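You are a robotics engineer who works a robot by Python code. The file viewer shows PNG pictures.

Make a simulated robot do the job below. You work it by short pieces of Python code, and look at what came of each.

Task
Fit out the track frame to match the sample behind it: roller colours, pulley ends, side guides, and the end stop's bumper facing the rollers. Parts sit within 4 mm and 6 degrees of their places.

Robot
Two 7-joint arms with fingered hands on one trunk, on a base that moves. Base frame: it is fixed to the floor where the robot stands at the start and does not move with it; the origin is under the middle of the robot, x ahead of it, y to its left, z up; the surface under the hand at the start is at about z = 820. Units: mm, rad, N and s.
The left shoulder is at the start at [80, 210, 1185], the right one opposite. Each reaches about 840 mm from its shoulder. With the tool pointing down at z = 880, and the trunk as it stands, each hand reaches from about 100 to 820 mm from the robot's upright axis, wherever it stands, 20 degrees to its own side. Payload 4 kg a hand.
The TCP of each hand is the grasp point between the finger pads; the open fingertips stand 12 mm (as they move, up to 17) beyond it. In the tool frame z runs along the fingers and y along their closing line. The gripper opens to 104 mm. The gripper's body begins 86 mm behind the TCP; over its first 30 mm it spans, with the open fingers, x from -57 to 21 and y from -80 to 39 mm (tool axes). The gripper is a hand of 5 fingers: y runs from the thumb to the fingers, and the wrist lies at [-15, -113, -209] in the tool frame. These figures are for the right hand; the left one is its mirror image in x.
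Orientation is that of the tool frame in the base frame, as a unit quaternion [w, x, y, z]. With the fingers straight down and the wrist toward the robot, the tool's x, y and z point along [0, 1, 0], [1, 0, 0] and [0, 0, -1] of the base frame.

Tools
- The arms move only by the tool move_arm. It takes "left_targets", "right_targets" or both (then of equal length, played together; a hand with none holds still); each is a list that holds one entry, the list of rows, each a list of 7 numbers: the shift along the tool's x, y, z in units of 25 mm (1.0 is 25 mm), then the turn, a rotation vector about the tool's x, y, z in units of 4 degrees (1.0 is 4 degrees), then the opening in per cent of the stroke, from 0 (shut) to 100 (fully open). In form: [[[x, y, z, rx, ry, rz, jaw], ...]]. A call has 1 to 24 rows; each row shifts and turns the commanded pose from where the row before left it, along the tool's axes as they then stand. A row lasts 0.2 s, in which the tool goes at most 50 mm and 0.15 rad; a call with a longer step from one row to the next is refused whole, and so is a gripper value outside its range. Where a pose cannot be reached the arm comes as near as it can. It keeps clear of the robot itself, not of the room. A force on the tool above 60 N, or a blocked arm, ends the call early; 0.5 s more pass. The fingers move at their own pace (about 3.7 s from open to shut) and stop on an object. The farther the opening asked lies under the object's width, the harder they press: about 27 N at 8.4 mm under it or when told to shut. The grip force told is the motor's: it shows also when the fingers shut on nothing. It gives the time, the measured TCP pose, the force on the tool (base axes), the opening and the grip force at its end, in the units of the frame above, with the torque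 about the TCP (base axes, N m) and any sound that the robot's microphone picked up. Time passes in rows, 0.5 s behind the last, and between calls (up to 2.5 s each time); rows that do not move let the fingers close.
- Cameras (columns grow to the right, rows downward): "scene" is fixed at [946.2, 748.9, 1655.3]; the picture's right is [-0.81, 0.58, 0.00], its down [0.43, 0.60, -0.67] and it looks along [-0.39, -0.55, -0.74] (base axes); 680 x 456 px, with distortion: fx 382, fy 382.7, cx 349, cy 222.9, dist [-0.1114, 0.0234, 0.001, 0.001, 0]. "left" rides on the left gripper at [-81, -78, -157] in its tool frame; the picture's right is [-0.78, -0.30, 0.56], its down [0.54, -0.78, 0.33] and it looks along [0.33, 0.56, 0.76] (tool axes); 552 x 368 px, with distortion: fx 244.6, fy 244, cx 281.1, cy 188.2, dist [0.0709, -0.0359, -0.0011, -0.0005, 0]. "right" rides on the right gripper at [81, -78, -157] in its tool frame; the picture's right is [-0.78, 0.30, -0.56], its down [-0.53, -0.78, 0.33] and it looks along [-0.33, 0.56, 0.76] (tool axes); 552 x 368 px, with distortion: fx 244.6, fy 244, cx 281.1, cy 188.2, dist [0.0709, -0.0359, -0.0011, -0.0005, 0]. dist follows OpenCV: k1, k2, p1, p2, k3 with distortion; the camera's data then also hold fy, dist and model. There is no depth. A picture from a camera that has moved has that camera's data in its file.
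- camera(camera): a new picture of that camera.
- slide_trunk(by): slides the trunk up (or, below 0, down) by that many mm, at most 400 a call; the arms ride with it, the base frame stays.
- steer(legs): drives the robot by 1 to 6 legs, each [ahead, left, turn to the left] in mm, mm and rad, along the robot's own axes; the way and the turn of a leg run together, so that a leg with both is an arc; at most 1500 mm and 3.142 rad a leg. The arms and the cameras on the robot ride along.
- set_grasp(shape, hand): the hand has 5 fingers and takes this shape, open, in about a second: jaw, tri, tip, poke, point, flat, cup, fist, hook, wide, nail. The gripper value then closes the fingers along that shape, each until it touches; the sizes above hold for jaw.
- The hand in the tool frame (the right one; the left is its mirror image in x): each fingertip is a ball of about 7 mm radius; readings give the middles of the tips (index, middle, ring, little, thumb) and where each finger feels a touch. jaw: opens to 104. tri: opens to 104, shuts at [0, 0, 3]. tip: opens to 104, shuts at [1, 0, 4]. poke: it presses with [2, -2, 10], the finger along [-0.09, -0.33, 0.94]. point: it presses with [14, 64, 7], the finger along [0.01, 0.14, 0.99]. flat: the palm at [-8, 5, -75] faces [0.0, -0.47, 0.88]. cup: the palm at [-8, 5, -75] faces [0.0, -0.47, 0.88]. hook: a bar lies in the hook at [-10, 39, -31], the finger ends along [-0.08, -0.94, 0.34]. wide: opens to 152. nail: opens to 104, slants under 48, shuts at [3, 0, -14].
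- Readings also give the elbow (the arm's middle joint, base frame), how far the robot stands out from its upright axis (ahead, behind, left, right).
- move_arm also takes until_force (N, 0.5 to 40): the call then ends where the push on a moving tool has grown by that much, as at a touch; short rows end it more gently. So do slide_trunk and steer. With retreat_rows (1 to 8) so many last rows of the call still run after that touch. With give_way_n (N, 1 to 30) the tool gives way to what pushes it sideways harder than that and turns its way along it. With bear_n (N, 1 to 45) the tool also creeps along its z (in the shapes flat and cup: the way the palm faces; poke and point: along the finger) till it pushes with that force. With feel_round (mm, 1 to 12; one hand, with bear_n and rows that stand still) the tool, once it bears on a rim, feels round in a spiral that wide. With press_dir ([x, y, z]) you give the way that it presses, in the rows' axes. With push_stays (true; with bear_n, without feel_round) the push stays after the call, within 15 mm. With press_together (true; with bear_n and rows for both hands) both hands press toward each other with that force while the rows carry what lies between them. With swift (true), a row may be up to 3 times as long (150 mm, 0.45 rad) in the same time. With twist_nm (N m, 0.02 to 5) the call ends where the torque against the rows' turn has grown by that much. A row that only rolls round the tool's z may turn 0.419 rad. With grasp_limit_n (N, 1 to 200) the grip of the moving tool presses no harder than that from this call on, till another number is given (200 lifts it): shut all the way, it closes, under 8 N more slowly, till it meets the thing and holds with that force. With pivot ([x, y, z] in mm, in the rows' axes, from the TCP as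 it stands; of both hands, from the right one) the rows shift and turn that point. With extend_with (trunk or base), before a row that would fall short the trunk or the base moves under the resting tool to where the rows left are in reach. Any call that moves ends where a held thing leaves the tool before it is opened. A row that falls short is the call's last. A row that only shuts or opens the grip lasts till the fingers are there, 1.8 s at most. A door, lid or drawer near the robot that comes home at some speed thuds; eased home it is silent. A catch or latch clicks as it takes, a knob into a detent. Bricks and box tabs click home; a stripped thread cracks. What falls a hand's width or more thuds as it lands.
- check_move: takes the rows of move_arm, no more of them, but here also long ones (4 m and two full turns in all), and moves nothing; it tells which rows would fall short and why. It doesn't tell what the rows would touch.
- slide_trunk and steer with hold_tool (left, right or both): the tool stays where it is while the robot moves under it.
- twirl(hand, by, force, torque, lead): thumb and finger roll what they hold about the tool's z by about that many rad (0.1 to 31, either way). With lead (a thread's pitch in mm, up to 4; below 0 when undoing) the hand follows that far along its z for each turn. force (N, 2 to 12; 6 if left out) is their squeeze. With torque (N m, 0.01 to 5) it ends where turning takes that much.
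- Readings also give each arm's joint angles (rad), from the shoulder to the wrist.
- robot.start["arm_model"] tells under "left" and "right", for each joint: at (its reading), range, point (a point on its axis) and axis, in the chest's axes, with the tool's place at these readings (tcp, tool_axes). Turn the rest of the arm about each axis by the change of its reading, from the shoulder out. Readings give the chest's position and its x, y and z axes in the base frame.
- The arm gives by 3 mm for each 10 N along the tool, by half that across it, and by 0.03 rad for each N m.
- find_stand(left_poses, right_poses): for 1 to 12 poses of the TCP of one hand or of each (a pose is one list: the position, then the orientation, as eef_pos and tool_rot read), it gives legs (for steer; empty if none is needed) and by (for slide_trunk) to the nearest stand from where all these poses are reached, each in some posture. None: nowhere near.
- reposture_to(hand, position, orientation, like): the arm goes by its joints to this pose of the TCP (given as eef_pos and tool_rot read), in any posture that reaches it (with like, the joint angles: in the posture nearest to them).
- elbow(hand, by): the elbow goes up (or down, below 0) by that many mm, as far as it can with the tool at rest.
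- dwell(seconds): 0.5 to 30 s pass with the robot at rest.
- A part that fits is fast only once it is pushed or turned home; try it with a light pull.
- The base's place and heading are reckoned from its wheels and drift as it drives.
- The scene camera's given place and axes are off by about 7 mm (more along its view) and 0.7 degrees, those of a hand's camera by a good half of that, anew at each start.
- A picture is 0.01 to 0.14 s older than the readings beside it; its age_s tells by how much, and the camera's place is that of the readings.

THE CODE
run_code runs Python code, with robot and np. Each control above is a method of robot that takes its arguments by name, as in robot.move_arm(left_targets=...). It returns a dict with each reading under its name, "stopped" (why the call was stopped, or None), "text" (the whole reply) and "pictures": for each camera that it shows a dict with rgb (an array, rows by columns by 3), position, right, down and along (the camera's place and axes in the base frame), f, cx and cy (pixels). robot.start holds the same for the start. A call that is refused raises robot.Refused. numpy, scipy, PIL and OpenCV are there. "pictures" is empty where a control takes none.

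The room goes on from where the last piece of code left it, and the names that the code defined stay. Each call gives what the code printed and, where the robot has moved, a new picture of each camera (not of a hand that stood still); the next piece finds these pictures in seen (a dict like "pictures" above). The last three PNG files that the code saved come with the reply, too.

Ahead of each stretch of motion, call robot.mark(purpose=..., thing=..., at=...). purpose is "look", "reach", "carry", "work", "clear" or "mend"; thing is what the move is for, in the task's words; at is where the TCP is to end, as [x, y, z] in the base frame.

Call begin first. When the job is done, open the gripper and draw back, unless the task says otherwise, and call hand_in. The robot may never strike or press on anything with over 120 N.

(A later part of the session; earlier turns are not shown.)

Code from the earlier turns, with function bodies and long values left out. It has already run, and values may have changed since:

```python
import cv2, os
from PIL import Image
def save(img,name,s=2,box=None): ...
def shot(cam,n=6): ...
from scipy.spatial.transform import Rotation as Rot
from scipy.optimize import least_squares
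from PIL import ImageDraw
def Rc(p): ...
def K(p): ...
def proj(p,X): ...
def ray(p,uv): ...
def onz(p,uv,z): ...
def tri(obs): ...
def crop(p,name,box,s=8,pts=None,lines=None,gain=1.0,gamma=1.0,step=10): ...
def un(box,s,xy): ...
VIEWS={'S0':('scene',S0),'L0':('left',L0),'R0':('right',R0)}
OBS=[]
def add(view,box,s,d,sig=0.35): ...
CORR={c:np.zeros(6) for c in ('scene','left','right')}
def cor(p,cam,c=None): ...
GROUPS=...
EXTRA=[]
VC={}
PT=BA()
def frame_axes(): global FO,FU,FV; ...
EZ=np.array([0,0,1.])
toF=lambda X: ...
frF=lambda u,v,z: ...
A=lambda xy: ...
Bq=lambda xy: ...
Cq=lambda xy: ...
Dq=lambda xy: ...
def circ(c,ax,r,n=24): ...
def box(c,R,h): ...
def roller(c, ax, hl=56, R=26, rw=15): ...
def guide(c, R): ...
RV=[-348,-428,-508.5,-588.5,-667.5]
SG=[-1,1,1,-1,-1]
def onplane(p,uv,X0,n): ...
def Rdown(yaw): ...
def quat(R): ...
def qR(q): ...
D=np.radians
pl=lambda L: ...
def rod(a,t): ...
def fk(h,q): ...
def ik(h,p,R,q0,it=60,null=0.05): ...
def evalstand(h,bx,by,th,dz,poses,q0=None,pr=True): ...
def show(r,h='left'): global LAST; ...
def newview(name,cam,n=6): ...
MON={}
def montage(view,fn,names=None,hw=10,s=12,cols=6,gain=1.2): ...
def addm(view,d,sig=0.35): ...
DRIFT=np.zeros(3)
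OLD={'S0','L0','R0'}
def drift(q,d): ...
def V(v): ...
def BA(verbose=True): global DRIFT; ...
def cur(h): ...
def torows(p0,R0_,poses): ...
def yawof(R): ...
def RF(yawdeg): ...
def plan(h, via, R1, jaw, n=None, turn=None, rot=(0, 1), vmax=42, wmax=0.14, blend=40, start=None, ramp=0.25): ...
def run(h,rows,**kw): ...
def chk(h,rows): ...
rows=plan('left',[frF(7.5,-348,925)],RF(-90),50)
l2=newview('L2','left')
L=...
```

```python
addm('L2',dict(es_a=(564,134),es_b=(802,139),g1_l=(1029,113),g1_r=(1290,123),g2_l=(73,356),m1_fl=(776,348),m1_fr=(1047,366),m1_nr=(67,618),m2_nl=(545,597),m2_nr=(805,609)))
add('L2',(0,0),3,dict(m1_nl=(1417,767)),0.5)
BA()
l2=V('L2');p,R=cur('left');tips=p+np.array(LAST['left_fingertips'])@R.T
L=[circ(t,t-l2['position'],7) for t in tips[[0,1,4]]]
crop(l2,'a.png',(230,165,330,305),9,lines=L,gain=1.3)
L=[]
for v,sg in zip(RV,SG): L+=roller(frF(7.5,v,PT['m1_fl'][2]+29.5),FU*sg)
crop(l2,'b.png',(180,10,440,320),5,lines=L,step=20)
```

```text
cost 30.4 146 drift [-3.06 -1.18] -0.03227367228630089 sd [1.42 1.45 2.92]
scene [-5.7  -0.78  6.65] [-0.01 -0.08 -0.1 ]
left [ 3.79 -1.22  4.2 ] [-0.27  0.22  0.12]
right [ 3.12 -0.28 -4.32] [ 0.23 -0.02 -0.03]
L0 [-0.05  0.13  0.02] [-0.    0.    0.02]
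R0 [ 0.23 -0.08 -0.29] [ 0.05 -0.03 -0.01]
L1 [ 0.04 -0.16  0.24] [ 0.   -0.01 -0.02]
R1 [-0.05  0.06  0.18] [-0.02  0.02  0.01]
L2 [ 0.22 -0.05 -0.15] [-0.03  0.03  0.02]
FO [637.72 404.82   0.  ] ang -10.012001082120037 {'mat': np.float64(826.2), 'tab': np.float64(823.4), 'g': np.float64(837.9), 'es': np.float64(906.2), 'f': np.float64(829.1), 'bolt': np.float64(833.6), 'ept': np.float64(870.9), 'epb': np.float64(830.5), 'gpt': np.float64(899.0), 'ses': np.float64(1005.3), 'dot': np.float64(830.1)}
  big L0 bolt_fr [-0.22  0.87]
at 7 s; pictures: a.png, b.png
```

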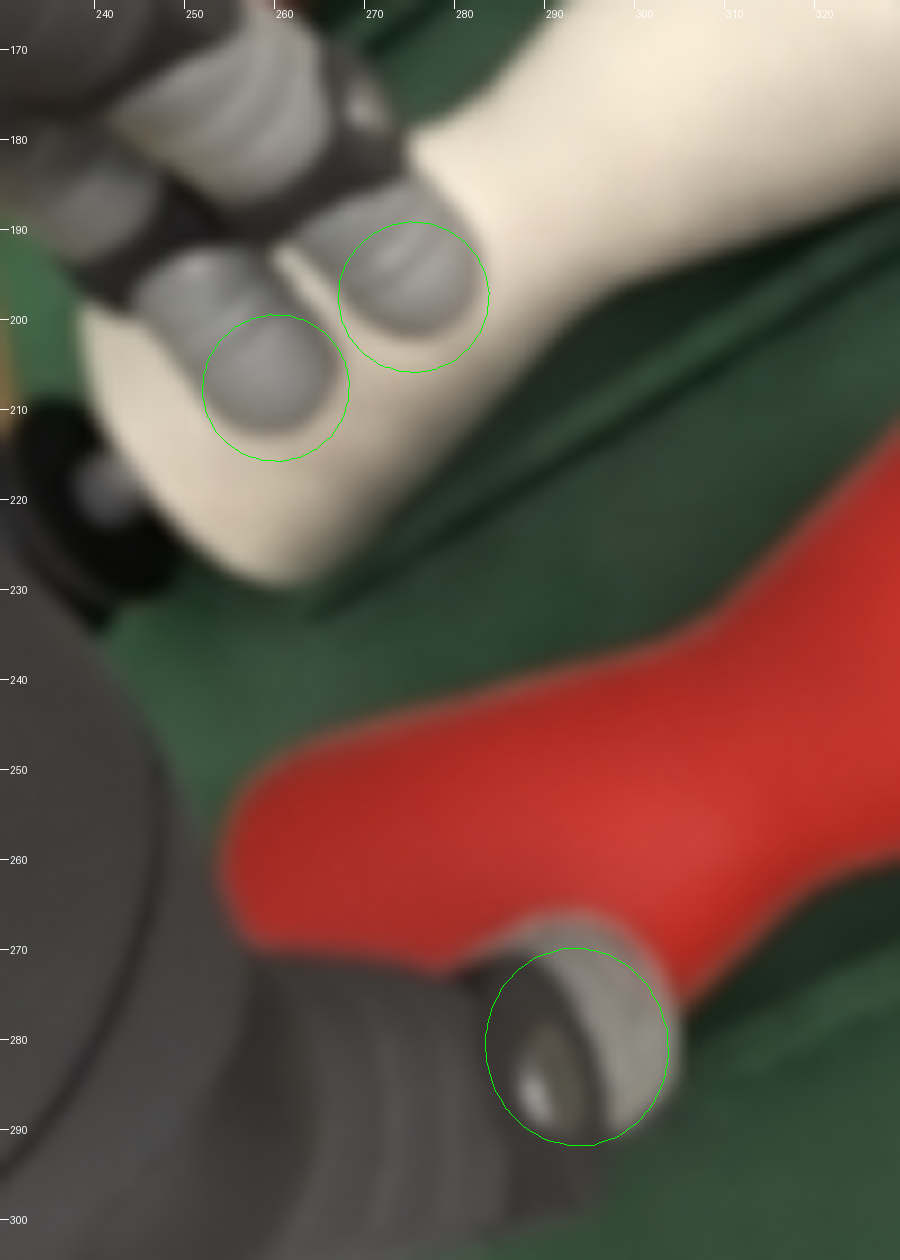

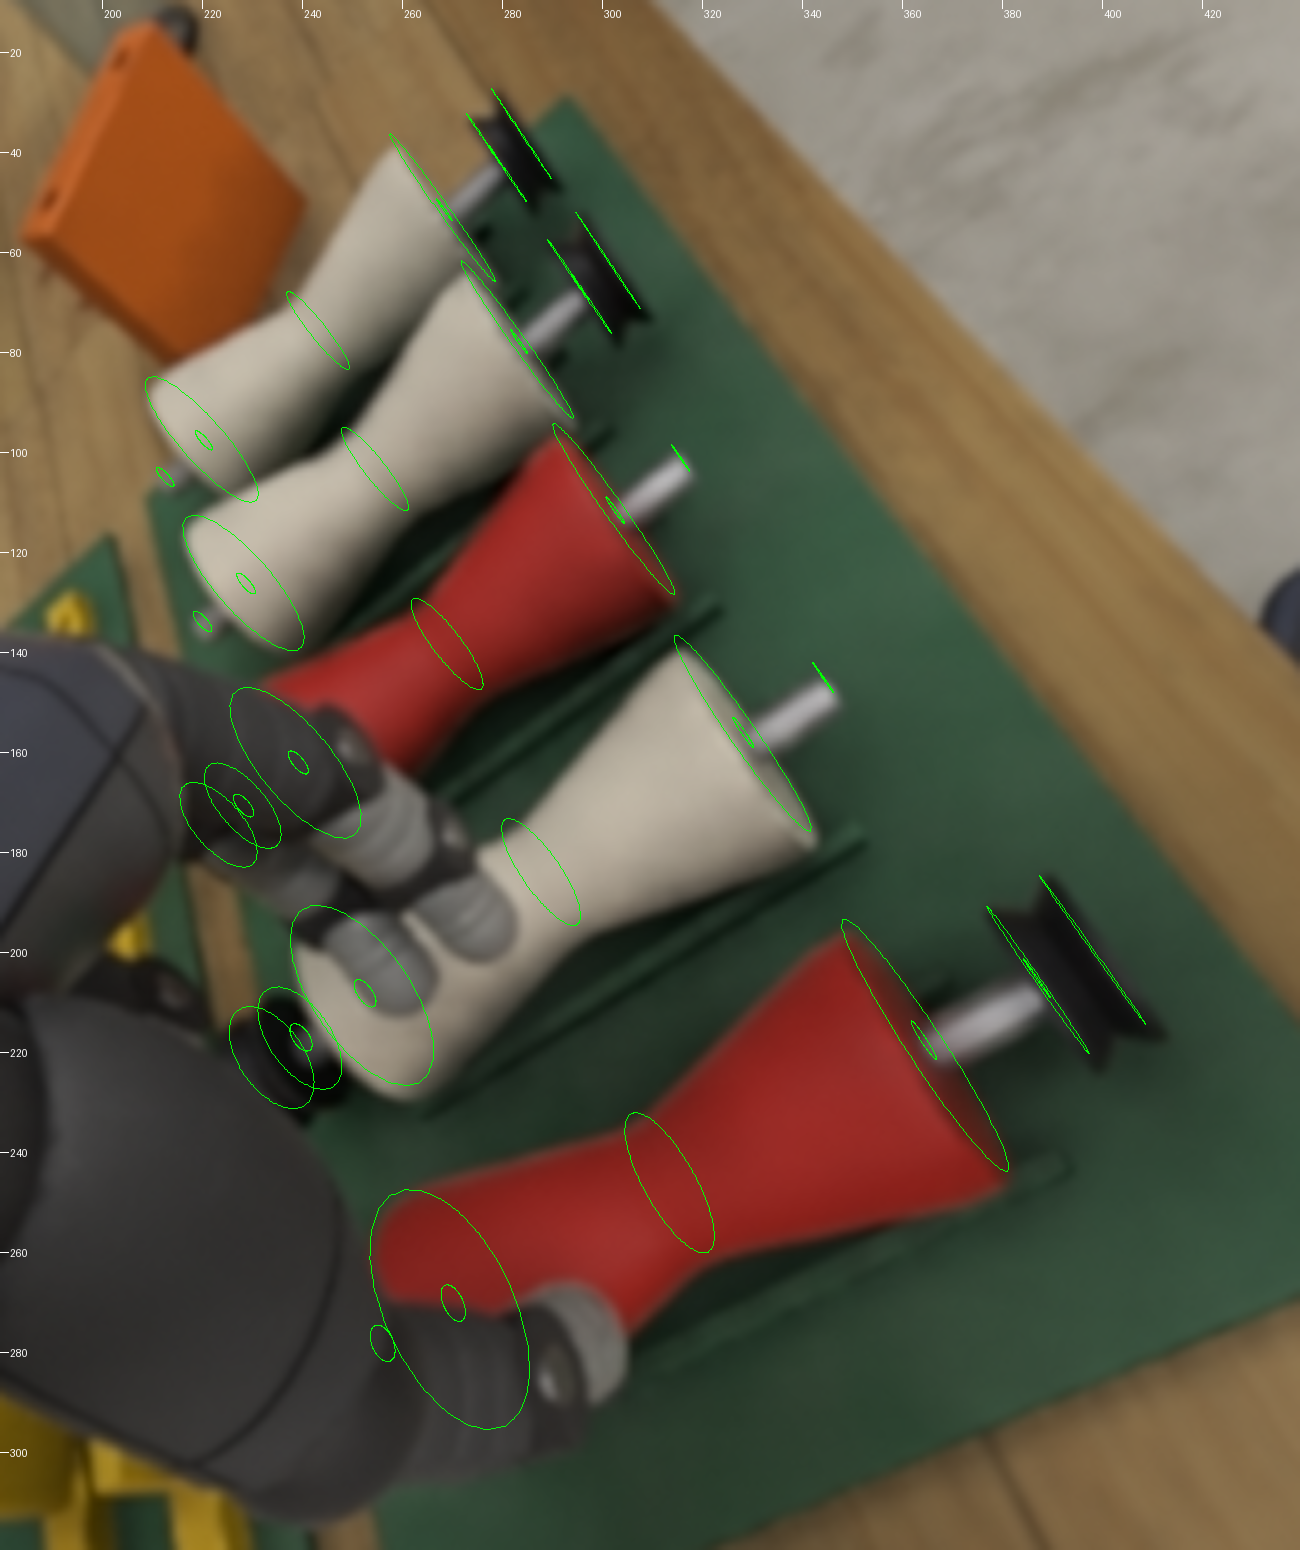

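```python
import inspect
TIPOBS=[]
for t,xy in zip(tips[[0,1,4]],((412,272),(270,370),(578,1028))): TIPOBS.append(('L2',t,un((230,165),9,xy),0.8))
_lsq=least_squares
def least_squares(f,x0,**k):
    if f.__name__=='res':
        def g(x):
            ex=[(proj(cor(VIEWS[v][1],VIEWS[v][0],x[6:12] if VIEWS[v][0]=='left' else x[12:18]),X)[0]-uv)/sg for v,X,uv,sg in TIPOBS]
            return np.concatenate([f(x)]+ex)
        return _lsq(g,x0,**k)
    return _lsq(f,x0,**k)
dist=lambda Dd,a,b:np.linalg.norm(Dd[a]-Dd[b])
EXTRA[:]=[lambda Dd:(Dd['knot1'][2]-820)/3,
  lambda Dd:np.array([dist(Dd,'g1_l','g1_r')-350,dist(Dd,'g2_l','g2_r')-350,dist(Dd,'gp_fl_top','gp_fr_top')-350,dist(Dd,'gp_nl_top','gp_nr_top')-350])/0.7,
  lambda Dd:np.array([dist(Dd,'gp_fl_top','gp_nr_top')-dist(Dd,'gp_nl_top','gp_fr_top'),dist(Dd,'gp_fl_top','gp_nl_top')-dist(Dd,'gp_nr_top','gp_fr_top')])/0.2]
BA()
from scipy.ndimage import map_coordinates
def edge_search(img,uv,nr,w):
    ts=np.arange(-w-1,w+1.01,.25)
    Pq=uv[:,None,:]+ts[None,:,None]*nr[:,None,:]
    c=np.stack([map_coordinates(img[...,k],[Pq[...,1],Pq[...,0]],order=1,mode='nearest') for k in range(3)],-1)
    g=np.linalg.norm(c[:,8:]-c[:,:-8],axis=-1);tg=ts[4:-4];k=g.argmax(1);mx=g.max(1)
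    wgt=np.clip(g-0.7*mx[:,None],0,None)*(np.abs(tg[None]-tg[k][:,None])<1.6)
    off=(wgt*tg).sum(1)/(wgt.sum(1)+1e-9)
    return off,mx*((k>0)&(k<len(tg)-1))
RS=dict(hl=55.5,R=26.,rw=15.)
def rol_samples(c,ax,cam):
    # silhouette points: position, a point further along the outline, inner point, kind
    out=[];hl,R,rw=RS['hl'],RS['R'],RS['rw'];k=(R-rw)/hl
    def sil(s,r,dr,side):
        o=c+ax*s;d=cam-o;da=d@ax;dp=d-da*ax;L=np.linalg.norm(dp);e1=dp/L;e2=np.cross(ax,e1)
        cs=np.clip((r+dr*da)/L,-1,1);return o+r*(cs*e1+side*np.sqrt(1-cs*cs)*e2)
    for side in (-1,1):
        for s in np.r_[np.arange(-50,-7,4.),np.arange(10,51,4.)]:
            f=lambda s:sil(s,rw+k*abs(s),k*np.sign(s),side);out.append((f(s),f(s+.5),c+ax*s,0))
        for s in (-72,-69,-66,-63,63,66,69,72):
            out.append((sil(s,4,0,side),sil(s+.5,4,0,side),c+ax*s,1))
    for sg in (-1,1):
        o=c+ax*sg*hl;d=cam-o;da=d@ax;dp=d-da*ax;e1=dp/np.linalg.norm(dp);e2=np.cross(ax,e1)
        if da*sg>0: e1=-e1
        for t in (-1,-.85,-.7,-.55,-.4,.4,.55,.7,.85,1):
            f=lambda t:o+R*(np.cos(t)*e1+np.sin(t)*e2);out.append((f(t),f(t+.02),c+ax*sg*30,0))
    return [np.array(a) for a in zip(*out)]
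def iscol(c,col):
    r,g,b=c.T
    if col=='red': return (r>1.7*g)&(r>50)
    if col=='white': return (r>85)&(g>.86*r)&(g<1.02*r)&(b>.68*r)&(b<.93*r)
    if col=='yellow': return (b<.42*r)&(g>.66*r)&(g<.95*r)&(r>60)
    if col=='orange': return (b<.32*r)&(g<.6*r)&(g>.33*r)&(r>60)
def samp(img,uv): return np.stack([map_coordinates(img[...,k],[uv[:,1],uv[:,0]],order=1,mode='nearest') for k in range(3)],-1)
def fit_roller(views,c0,ax0,col,ws=(6,4,2.5,2),fn=None):
    c0=np.array(c0,float);ax0=np.array(ax0,float);e1=np.cross(EZ,ax0);x=np.zeros(5)
    def pose(x):
        a=ax0+e1*x[3]/66+EZ*x[4]/66;return c0+x[:3],a/np.linalg.norm(a)
    for w in ws:
        data=[]
        for p in views:
            X,X2,Xi,kd=rol_samples(*pose(x),p['position']);uv=proj(p,X);t=proj(p,X2)-uv;nr=np.c_[t[:,1],-t[:,0]];nr/=np.linalg.norm(nr,axis=1)[:,None]
            nr*=np.sign(((uv-proj(p,Xi))*nr).sum(1))[:,None]
            ww=w if p['f']<300 else min(w,2.5)
            off,mx=edge_search(p['f32'],uv,nr,ww);tg=uv+off[:,None]*nr
            ci=samp(p['f32'],tg-(2.5 if p['f']<300 else 1.5)*nr);co=samp(p['f32'],tg+2.5*nr)
            ok=(mx>18)&np.where(kd==0,iscol(ci,col)&~iscol(co,col),(w<3)&(ci.sum(1)>co.sum(1)+30)&(np.ptp(ci,axis=1)<25)&(p['f']<300))
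            data.append((p,ok,tg,nr))
        def rr(x): return np.concatenate([((proj(p,rol_samples(*pose(x),p['position'])[0])-tg)*nr).sum(1)[ok]/.3 for p,ok,tg,nr in data]+[x/4])
        s=_lsq(rr,x,loss='cauchy',f_scale=1.5 if w<3 else 3);x=s.x
    c,a=pose(x);sd=np.sqrt(np.diag(np.linalg.pinv(s.jac.T@s.jac)))
    sg=np.sign(a@FU)
    print('roller F',toF(c),'far end dv,dz',np.array([a@FV,a[2]])*66*sg,'n',[int(d[1].sum()) for d in data],'med %.2f'%(np.median(np.abs(s.fun))*.3),'sd',sd)
    if fn:
        for p,f_ in zip(views,fn):
            L=roller(c,a,**RS);uv=proj(p,np.vstack(L));lo=uv.min(0)-25;hi=uv.max(0)+25
            crop(p,f_,(*lo,*hi),int(min(12,1000/(hi-lo).max())),lines=L+(FRAME() if 'FRAME' in globals() else []),gain=1.2,step=20)
    return c,a
l2=V('L2');COL=['red','white','red','white','white'];RP=[]
for v,sg,col in zip(RV,SG,COL):
    RP.append(fit_roller([l2,V('S0'),V('L1'),V('R0')],frF(7.5,v,PT['m1_fl'][2]+28),FU*sg,col,ws=(3,2)))
fit_roller([l2],*RP[0],'red',fn=['a.png'])
```

```text
cost 33.5 159 drift [-2.54 -1.14] -0.044633461098889195 sd [1.26 1.03 1.33]
scene [-5.15  0.93  6.1 ] [-0.01 -0.07 -0.12]
left [4.43 0.72 5.23] [-0.23  0.19  0.1 ]
right [ 2.35 -0.05 -3.42] [ 0.23 -0.04 -0.04]
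L0 [-0.03  0.05  0.12] [ 0.   -0.    0.01]
R0 [ 0.18  0.02 -0.35] [ 0.03 -0.04 -0.02]
L1 [-0.03 -0.41  0.3 ] [ 0.04 -0.03 -0.03]
R1 [-0.04 -0.02  0.25] [-0.    0.03  0.02]
L2 [ 0.54 -0.21 -0.3 ] [-0.03  0.08  0.03]
FO [638.12 406.04   0.  ] ang -10.04944990761783 {'mat': np.float64(824.2), 'tab': np.float64(821.4), 'g': np.float64(835.9), 'es': np.float64(904.3), 'f': np.float64(827.0), 'bolt': np.float64(831.6), 'ept': np.float64(868.9), 'epb': np.float64(828.5), 'gpt': np.float64(897.0), 'ses': np.float64(1003.6), 'dot': np.float64(828.1)}
  big L0 bolt_fr [-0.22  0.86]
roller F [   8.8  -346.96  853.22] far end dv,dz [-1.11 -2.88] n [57, 60, 75, 21] med 0.28 sd [0.1  0.08 0.16 0.12 0.27]
roller F [   8.51 -425.29  853.31] far end dv,dz [-0.22 -0.66] n [60, 62, 78, 39] med 0.39 sd [0.14 0.09 0.15 0.14 0.25]
roller F [   8.33 -507.24  852.69] far end dv,dz [-0.24 -0.96] n [53, 55, 77, 74] med 0.38 sd [0.1  0.08 0.13 0.13 0.22]
roller F [   8.85 -587.04  853.19] far end dv,dz [0.21 0.2 ] n [47, 53, 31, 76] med 0.33 sd [0.12 0.09 0.16 0.13 0.23]
roller F [   8.31 -665.31  853.26] far end dv,dz [-0.21  0.02] n [48, 47, 5, 76] med 0.31 sd [0.14 0.12 0.16 0.2  0.23]
roller F [   8.59 -346.1   855.16] far end dv,dz [-2.13 -4.93] n [59] med 0.32 sd [0.15 0.23 0.47 0.32 0.63]
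at 7 s; pictures: a.png
```

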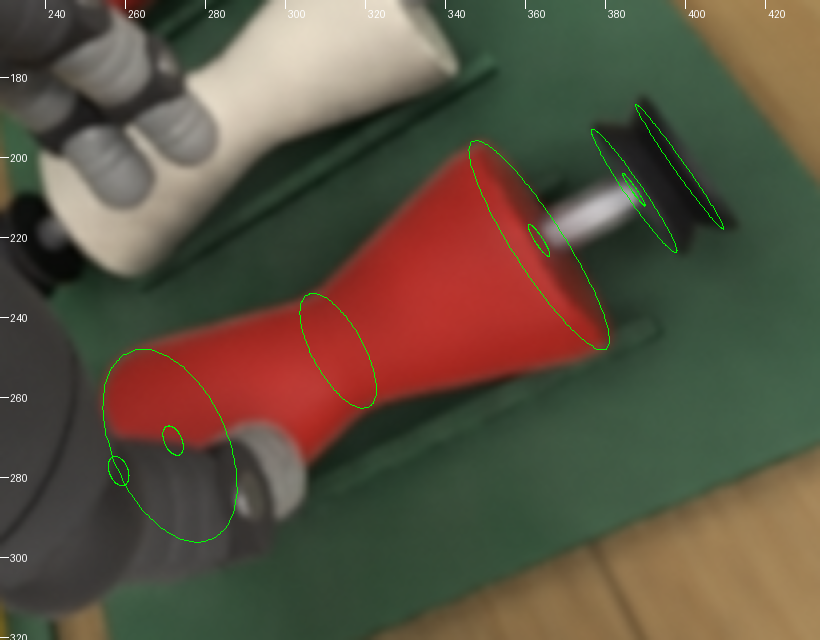

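```python
def hold(j,n=1): return [[0,0,0,0,0,0,float(j)] for _ in range(n)]
r=run('left',plan('left',[frF(8.3,-346.8,855)],RF(-90),50,vmax=22))
```

```text
t 9.2 stop None | pos [585.8  61.9 855.1] F [   8.54 -347.99  855.1 ] yaw -90.05 tilt [-0.12  0.1 ]
   force [0.3, 0.2, 0.0] mom [0.0, -0.02, -0.04] w 51.4 gf 0.0 tips [[-8.2, 32.8, 3.6], [8.9, 33.2, 3.9], [25.4, -6.8, -54.2], [37.3, -7.6, -62.3], [-0.2, -33.8, 2.7]]
   q [1.021, 0.806, -1.491, 1.562, 1.384, -1.333, -1.147] elbow [389.8, 363.2, 1035.5] base [152.4, -5.2, -0.174] chest [151.7, -3.7, 1244.3]
    left joints allow a turn about the tool's z of [2.443, -3.316]
at 9 s; pictures: scene, left
```

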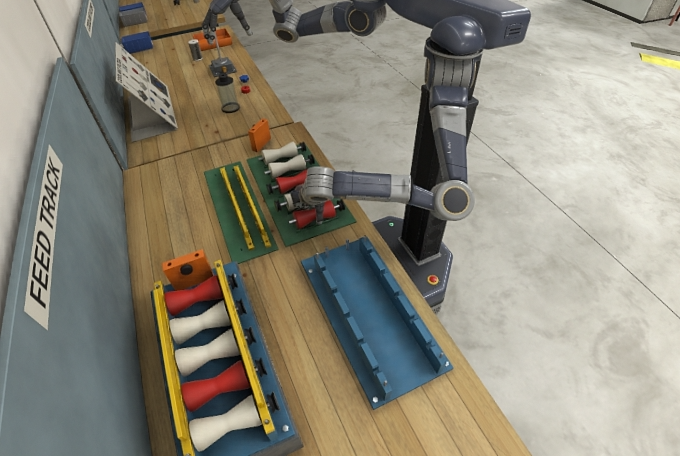

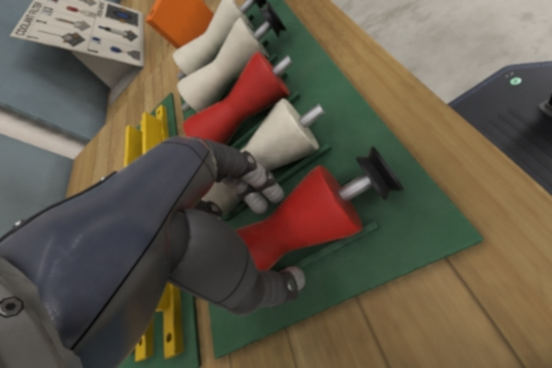

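```python
l3=newview('L3','left');montage('L3','a.png',names=['g1_l','g2_l','g1_r','g2_r','m1_fl','m1_nl','m1_fr','m2_nr','m2_nl'])
fit_roller([l3],*RP[0],'red')
r=run('left',hold(0,1),grasp_limit_n=18)
print(r['text'][:900])
l4=newview('L4','left')
fit_roller([l4],*RP[0],'red',fn=['b.png'])
```

```text
left noise 3.0931349 None
roller F [  11.16 -349.31  847.86] far end dv,dz [ -5.92 -11.08] n [46] med 0.26 sd [0.18 0.53 1.04 0.6  1.25]
t 10.9 stop None | pos [585.9  61.4 855. ] F [   8.72 -348.47  855.  ] yaw -90.05 tilt [-0.12  0.1 ]
   force [0.5, -1.5, -0.3] mom [0.02, 0.02, 0.0] w 25.4 gf 17.9 tips [[-9.8, 18.8, 3.4], [8.7, 18.7, 4.8], [24.6, -7.5, -60.3], [36.8, -7.2, -65.8], [0.1, -22.3, 3.7]]
   q [1.021, 0.805, -1.489, 1.562, 1.384, -1.333, -1.147] elbow [391.6, 365.0, 1036.8] base [152.4, -5.2, -0.174] chest [151.7, -4.0, 1244.3]
    left_mean force [-0.09, -0.66, 0.05]
    left_touch [[-9.9, 15.4, 4.3], [10.0, 15.0, 3.5], None, None, [-0.8, -16.9, 2.8]]
    right_mean force [-0.03, -0.05, 0.25]
    left joints allow a turn about the tool's z of [2.443, -3.316]
t: 10.9
left_eef_pos: [585.9, 61.4, 855.0]
left_tool_rot: [-0.001, 0.996, -0.088, -0.001]
left_force: [0.5, -1.5, -0.3]
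left_mean force: [-0.09, -0.66, 0.05]
left_moment: [0.02, 0.02, 0.0]
left_grip_width: 25.4
left_gripper_force: 17.9
left_shape: tri
left_fingertips: [[-9.8, 18.8, 3.4], [8.7, 18.7, 4.8], [24.6, -7.5, -60.3], [36.8, -7.2, -65.8], [0.1, -22.3, 3.7]]
left_touch: [[-9.9, 15.4, 4.3], [10.0, 15.0, 3.5], -, -, [-0.8, -16.9, 2.8]]
left_joint angles: [1.021, 0.805, -1.489, 1.562, 1.384, -1.333, -1.147]
left_elbow: [391.6, 365.0, 1036.8]
right_eef_pos: [569.3, -397.2, 1216.9]
right_tool_rot: [-0.001, 0.765, 0.644, 0.0]
right_force: [0.0, -1.1, 0.1]
right_mean force: [-0.03, -0.05, 0.25]
right_moment: [0.02, 0.0, 0.0]
right_grip_width: 103.7
right_gripper_force: 0.1
right_shape: jaw
right_fingertips: [[5.8, 58.0, 2.9], [-11.4, 58.7, 4.3], [-27.8, 58.9, 0.3], [-43.0, 57.3, -18.7], 
left noise 3.0824294 None
roller F [  11.93 -347.17  849.57] far end dv,dz [ -5.22 -10.22] n [37] med 0.22 sd [0.21 0.51 1.03 0.54 1.2 ]
at 11 s; pictures: scene, left, a.png, b.png
```

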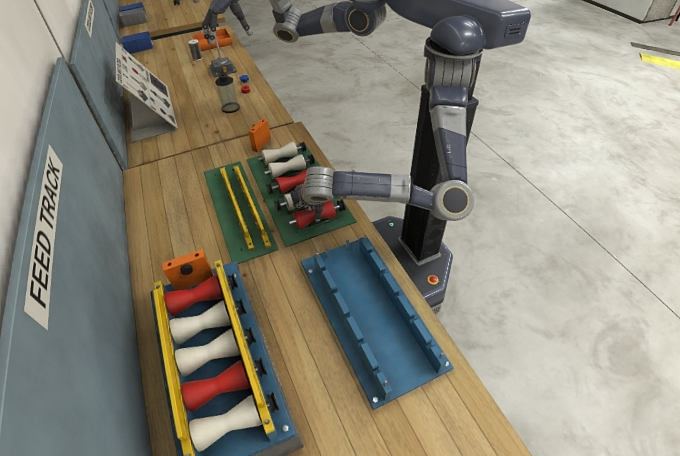

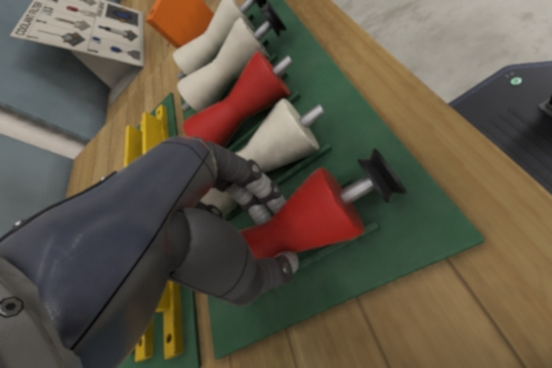

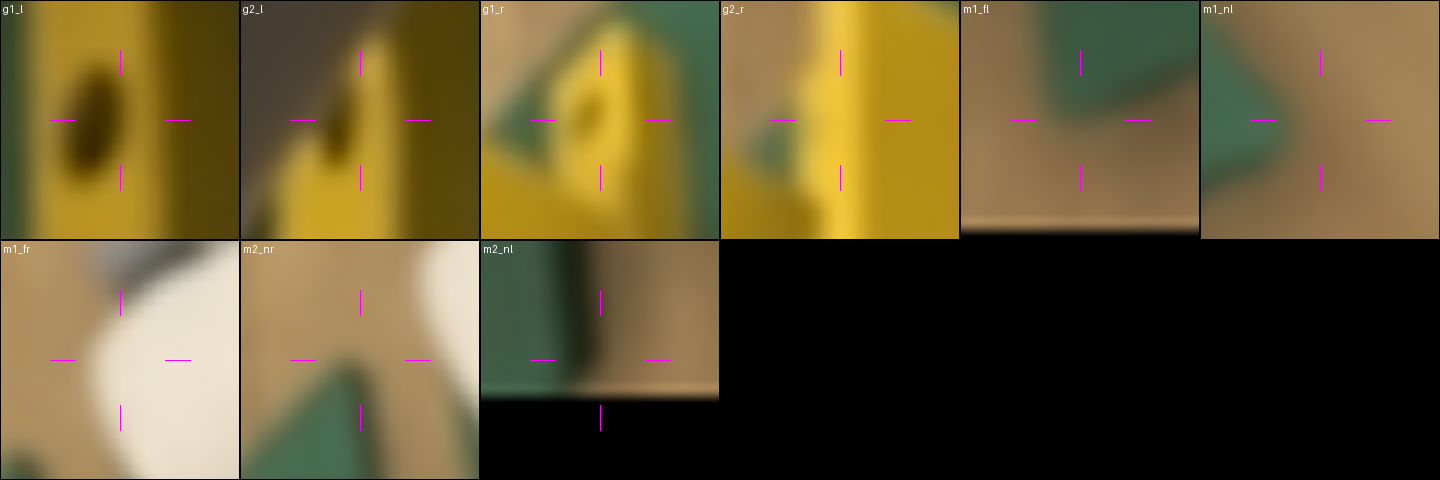

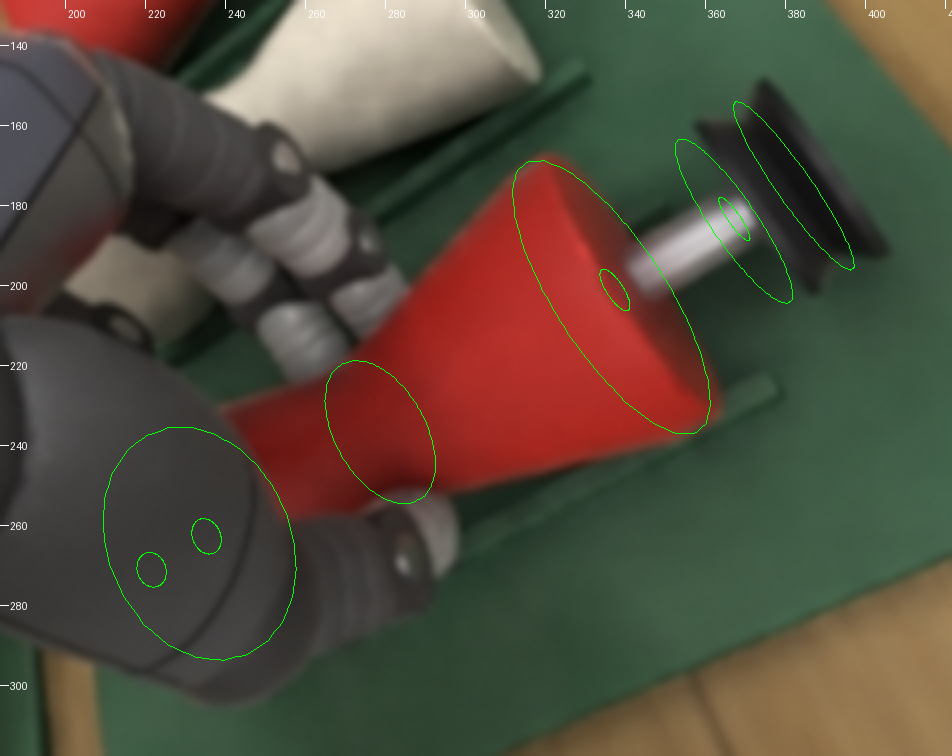

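```python
addm('L3',dict(g1_l=(94,125),g1_r=(587,116),m1_fl=(1051,139),m1_nl=(1311,146),m2_nr=(349,356)),0.5)
BA()
l3=V('L3');l2=V('L2');l4=V('L4')
c=frF(8.5,-346.5,853)
crop(l3,'a.png',(220,135,420,285),7,lines=roller(c,-FU,hl=56,R=26,rw=14),gain=1.3)
crop(l3,'b.png',(220,135,420,285),7,gain=1.3,gamma=.8)
crop(l4,'c.png',(220,135,420,285),7,gain=1.3,gamma=.8)
```

```text
cost 36.9 169 drift [-2.23 -1.14] -0.0746495341130676 sd [1.17 0.98 1.27]
scene [-5.14  1.06  6.34] [-0.   -0.09 -0.11]
left [4.35 0.87 5.7 ] [-0.2   0.21  0.08]
right [ 2.43 -0.25 -3.35] [ 0.24 -0.04 -0.03]
L0 [-0.08  0.03  0.09] [ 0.02 -0.01  0.01]
R0 [ 0.2   0.03 -0.35] [ 0.03 -0.04 -0.03]
L1 [-0.16 -0.51  0.22] [ 0.07 -0.05 -0.  ]
R1 [-0.05 -0.05  0.25] [-0.    0.03  0.02]
L2 [ 0.2   0.04 -0.66] [-0.04  0.05  0.08]
L3 [ 0.5  -0.27  0.51] [-0.01  0.04 -0.08]
FO [638.88 405.87   0.  ] ang -10.085870349434233 {'mat': np.float64(824.4), 'tab': np.float64(821.5), 'g': np.float64(836.1), 'es': np.float64(904.5), 'f': np.float64(827.1), 'bolt': np.float64(831.6), 'ept': np.float64(869.0), 'epb': np.float64(828.6), 'gpt': np.float64(897.0), 'ses': np.float64(1003.7), 'dot': np.float64(828.4)}
  big L0 bolt_fr [-0.22  0.87]
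at 11 s; pictures: a.png, b.png, c.png
```

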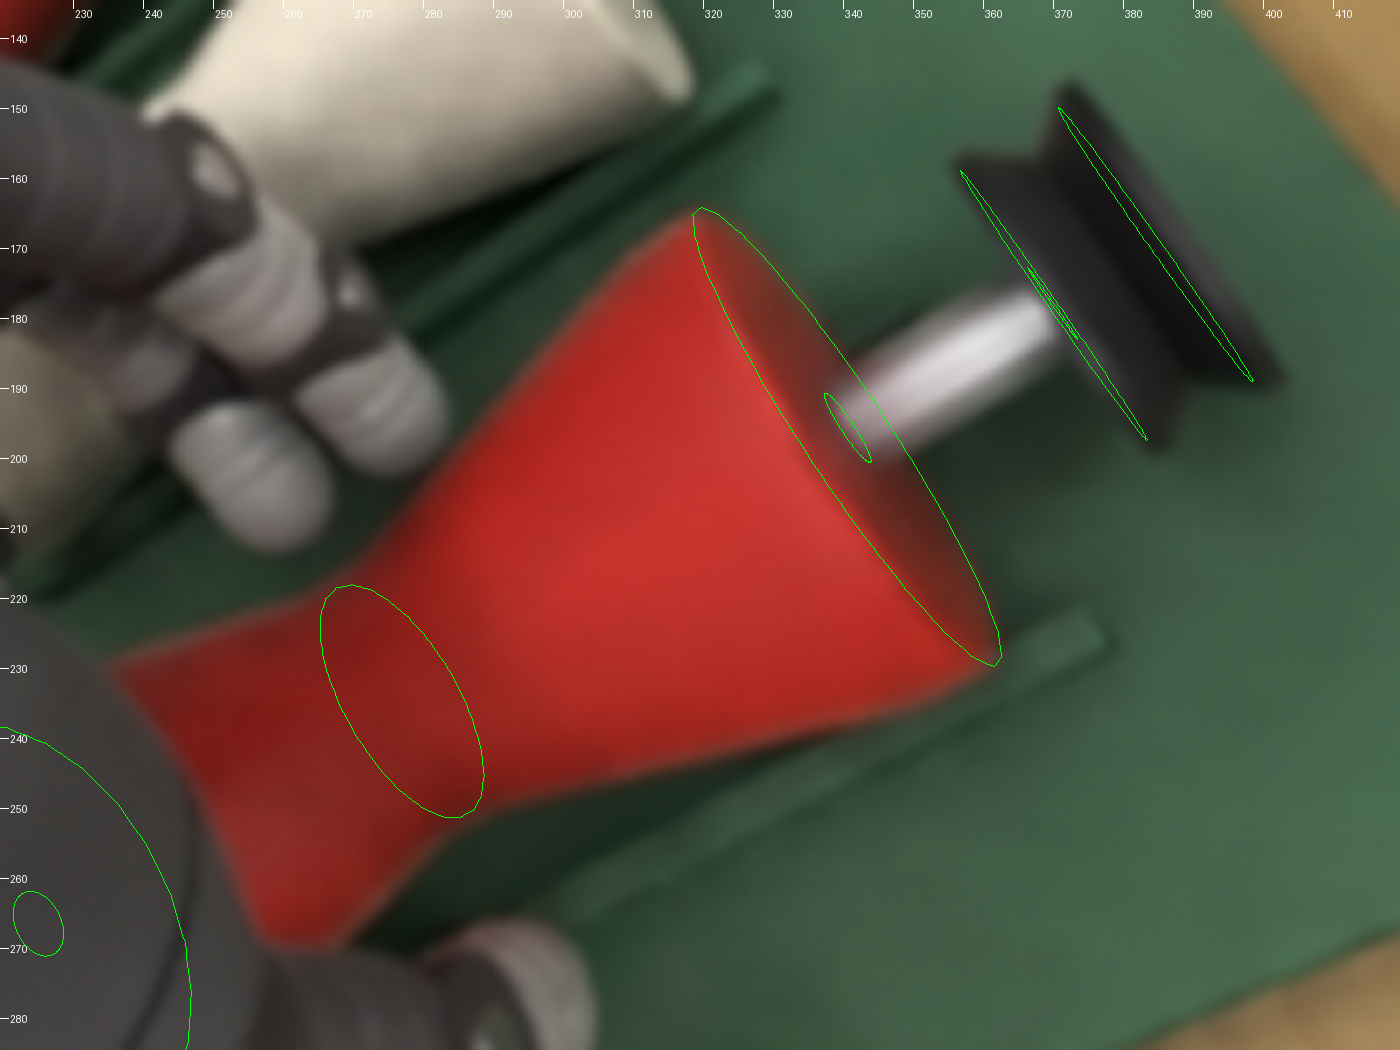

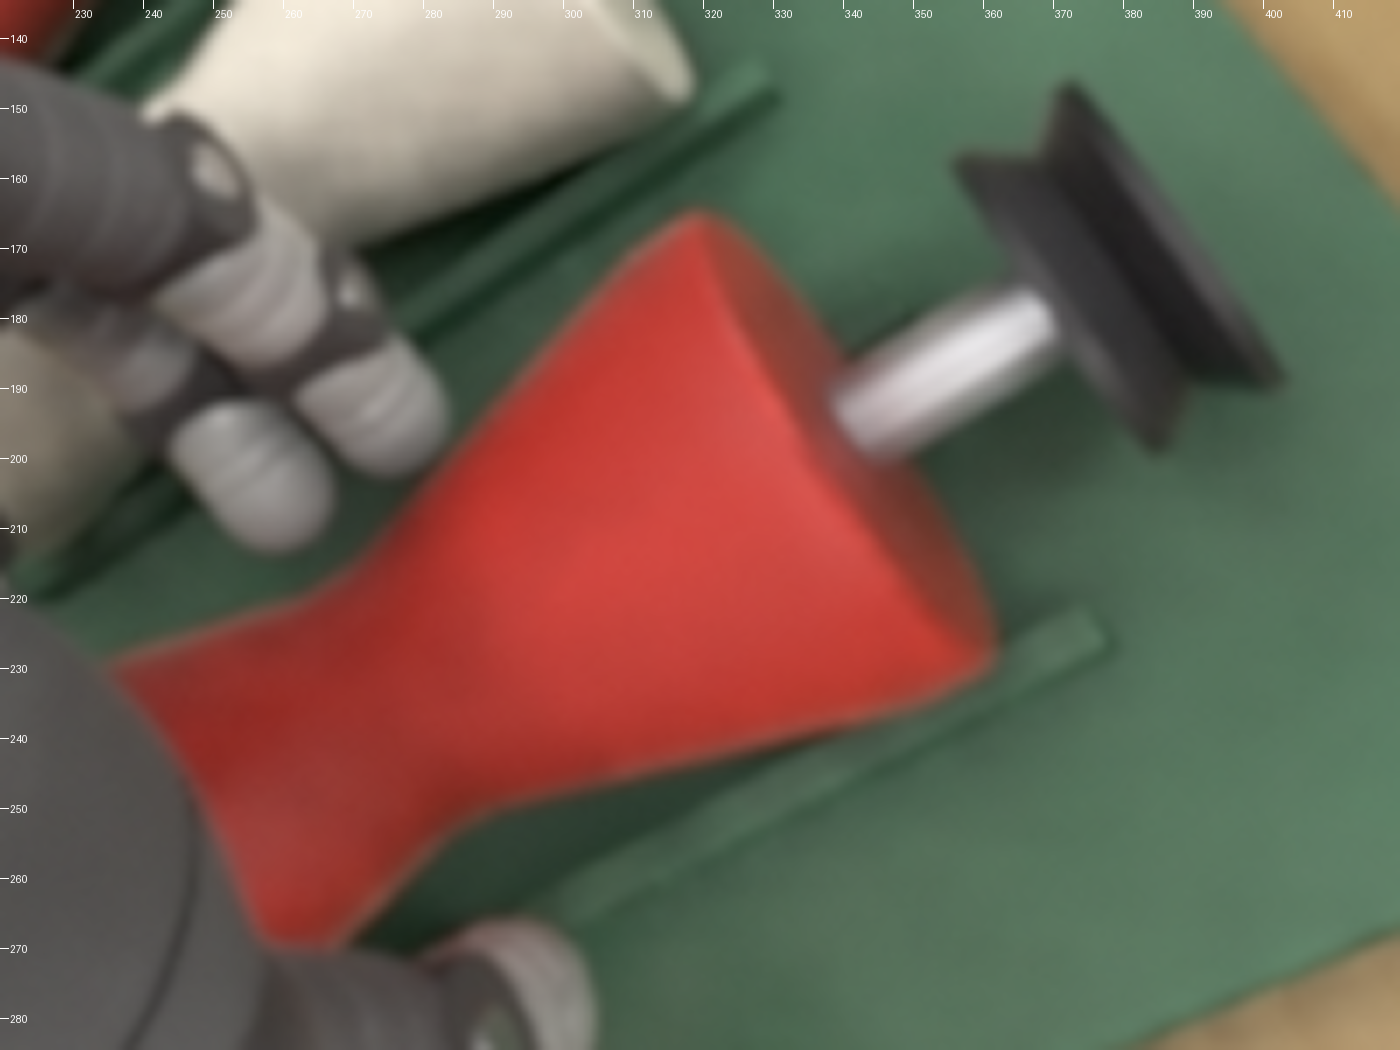

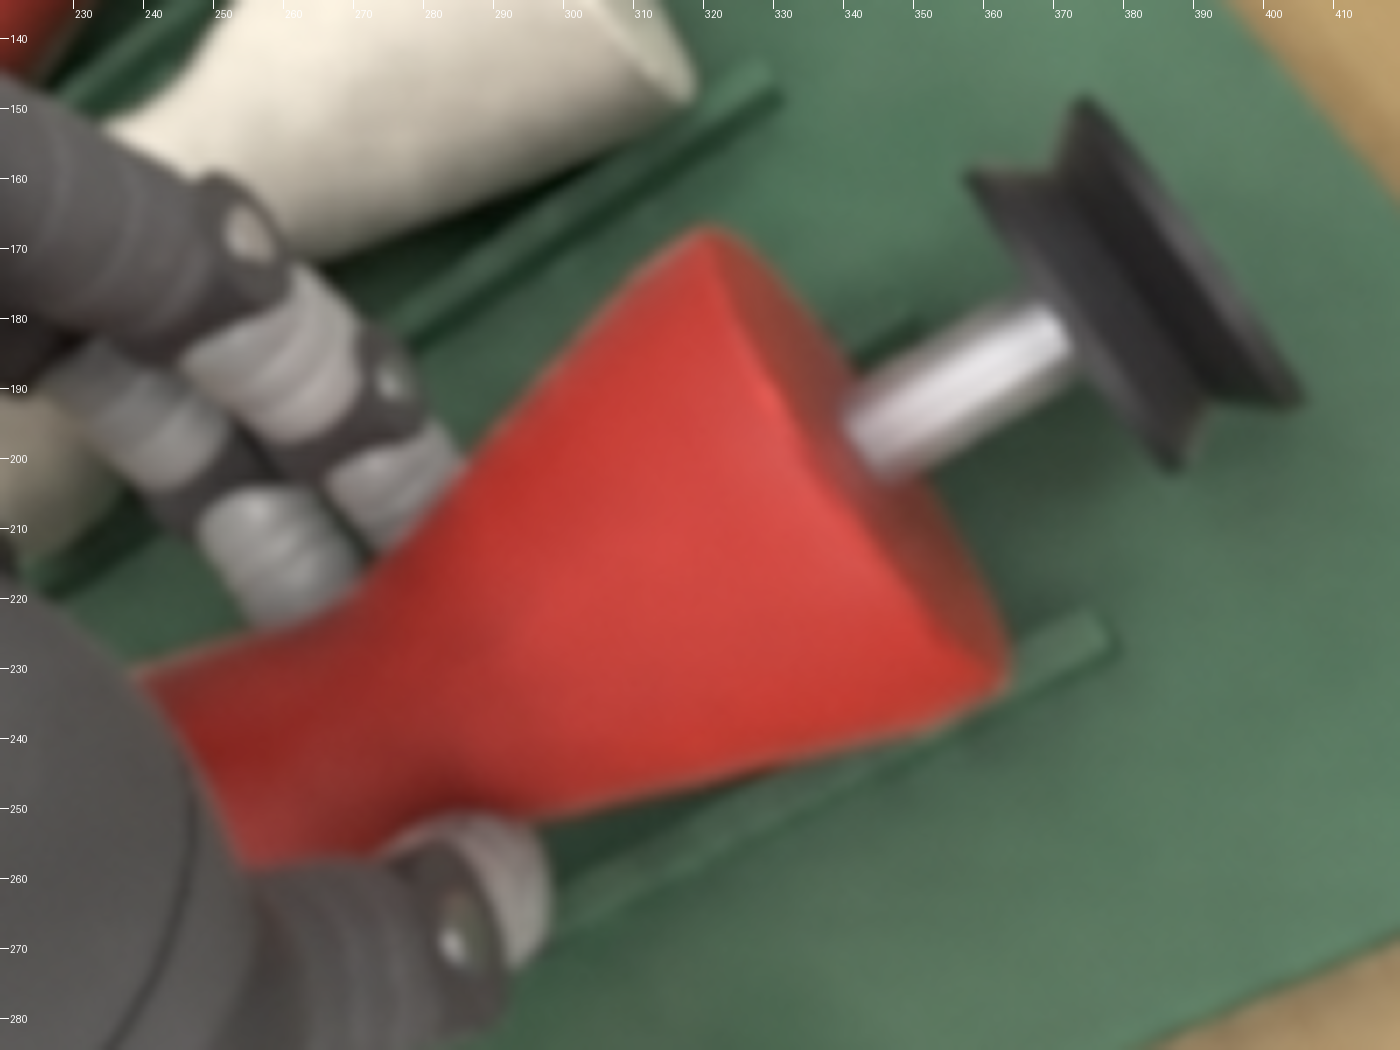

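```python
RS=dict(hl=56.,R=26.,rw=14.)
def roller(c,ax,hl=56,R=26,rw=14):
    c=np.array(c,float);ax=np.array(ax,float)
    return [circ(c+ax*s,ax,r) for s,r in ((-76,4),(-hl,R),(0,rw),(hl,R),(hl,4),(78,16),(90,16))]
def rol_samples(c,ax,cam):
    out=[];hl,R,rw=RS['hl'],RS['R'],RS['rw'];k=(R-rw)/48
    def sil(s,r,dr,side):
        o=c+ax*s;d=cam-o;da=d@ax;dp=d-da*ax;L=np.linalg.norm(dp);e1=dp/L;e2=np.cross(ax,e1)
        cs=np.clip((r+dr*da)/L,-1,1);return o+r*(cs*e1+side*np.sqrt(1-cs*cs)*e2)
    for side in (-1,1):
        for s in np.r_[np.arange(-44,-7,3.),np.arange(8,45,3.)]:
            f=lambda s:sil(s,rw+k*abs(s),k*np.sign(s),side);out.append((f(s),f(s+.5),c+ax*s,0))
        for s in (-53,-51,51,53): out.append((sil(s,R,0,side),sil(s+.5,R,0,side),c+ax*s,0))
        for s in (-72,-69,-66,-63,63,66,69,72): out.append((sil(s,4,0,side),sil(s+.5,4,0,side),c+ax*s,1))
    for sg in (-1,1):
        o=c+ax*sg*hl;d=cam-o;da=d@ax;dp=d-da*ax;e1=dp/np.linalg.norm(dp);e2=np.cross(ax,e1)
        if da*sg>0: e1=-e1
        for t in (-1.3,-1.15,-1,-.85,-.7,-.55,-.4,.4,.55,.7,.85,1,1.15,1.3):
            f=lambda t:o+R*(np.cos(t)*e1+np.sin(t)*e2);out.append((f(t),f(t+.02),c+ax*sg*30,0))
    return [np.array(a) for a in zip(*out)]
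fit_roller([l2],frF(8.5,-346.5,853),-FU,'red');fit_roller([l3],frF(8.5,-346.5,853),-FU,'red');c,a=fit_roller([l4],frF(8.5,-346.5,853),-FU,'red')
ZW=879.
def FRAME():
    L=[];e=[-190,-145.7,-134.3,-75.7,-64.3,-5.7,5.7,64.3,75.7,134.3,145.7,190]
    for u in (-66,66):
        for i in range(0,12,2): L.append([frF(u+a,b,ZW) for a,b in ((-6,e[i]),(6,e[i]),(6,e[i+1]),(-6,e[i+1]),(-6,e[i]))])
        for v in (-175,175): L+=[circ(frF(u,v,ZW),EZ,2.5,10),circ(frF(u,v,ZW+18),EZ,1.5,10)]
    return L
robot.mark(purpose='carry',thing='red roller',at=frF(0,-141.5,868).tolist())
rows=plan('left',[cur('left')[0]+EZ*90,frF(0,-141.7,945),frF(0,-141.7,912)],RF(-90),0,vmax=30,blend=35)
r=run('left',rows)
p,R=cur('left')
l5=newview('L5','left');s5=newview('S5','scene');montage('L5','c.png')
c,a=fit_roller([l5,s5],p+R@[0,-2,2],-R[:,0],'red',fn=['a.png','b.png'])
```

```text
roller F [   8.9  -346.64  852.85] far end dv,dz [-0.64 -1.64] n [77] med 0.15 sd [0.12 0.18 0.36 0.2  0.43]
roller F [   8.78 -346.99  852.2 ] far end dv,dz [-0.4  -0.58] n [58] med 0.15 sd [0.15 0.32 0.59 0.35 0.66]
roller F [  10.05 -345.04  853.8 ] far end dv,dz [-0.49 -0.85] n [51] med 0.15 sd [0.16 0.36 0.63 0.38 0.69]
t 14.5 stop None | pos [612.4 267.4 915.1] F [  -1.82 -140.97  915.1 ] yaw -89.56 tilt [-0.14  0.22]
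   force [0.6, 0.3, -2.4] mom [-0.02, -0.01, -0.03] w 23.5 gf 18.5 tips [[-9.8, 18.8, 3.4], [7.6, 19.0, 3.6], [25.9, -4.1, -66.5], [36.7, -4.7, -70.6], [-1.1, -22.5, 3.1]]
   q [1.314, 1.012, -1.311, 1.375, 1.616, -1.688, -1.543] elbow [350.9, 427.5, 1080.8] base [152.4, -5.2, -0.174] chest [153.6, -2.8, 1243.8]
    left_touch [[-10.1, 15.3, 3.2], [9.2, 14.0, 3.2], None, None, [-1.7, -18.2, 4.8]]
    left joints allow a turn about the tool's z of [1.92, -2.967]
left noise 5.2674794 None
scene noise 0.6975513 None
roller F [  -1.49 -138.8   911.16] far end dv,dz [1.52 0.35] n [52, 57] med 0.15 sd [0.11 0.22 0.35 0.26 0.43]
at 14 s; pictures: scene, left, c.png, a.png, b.png
```

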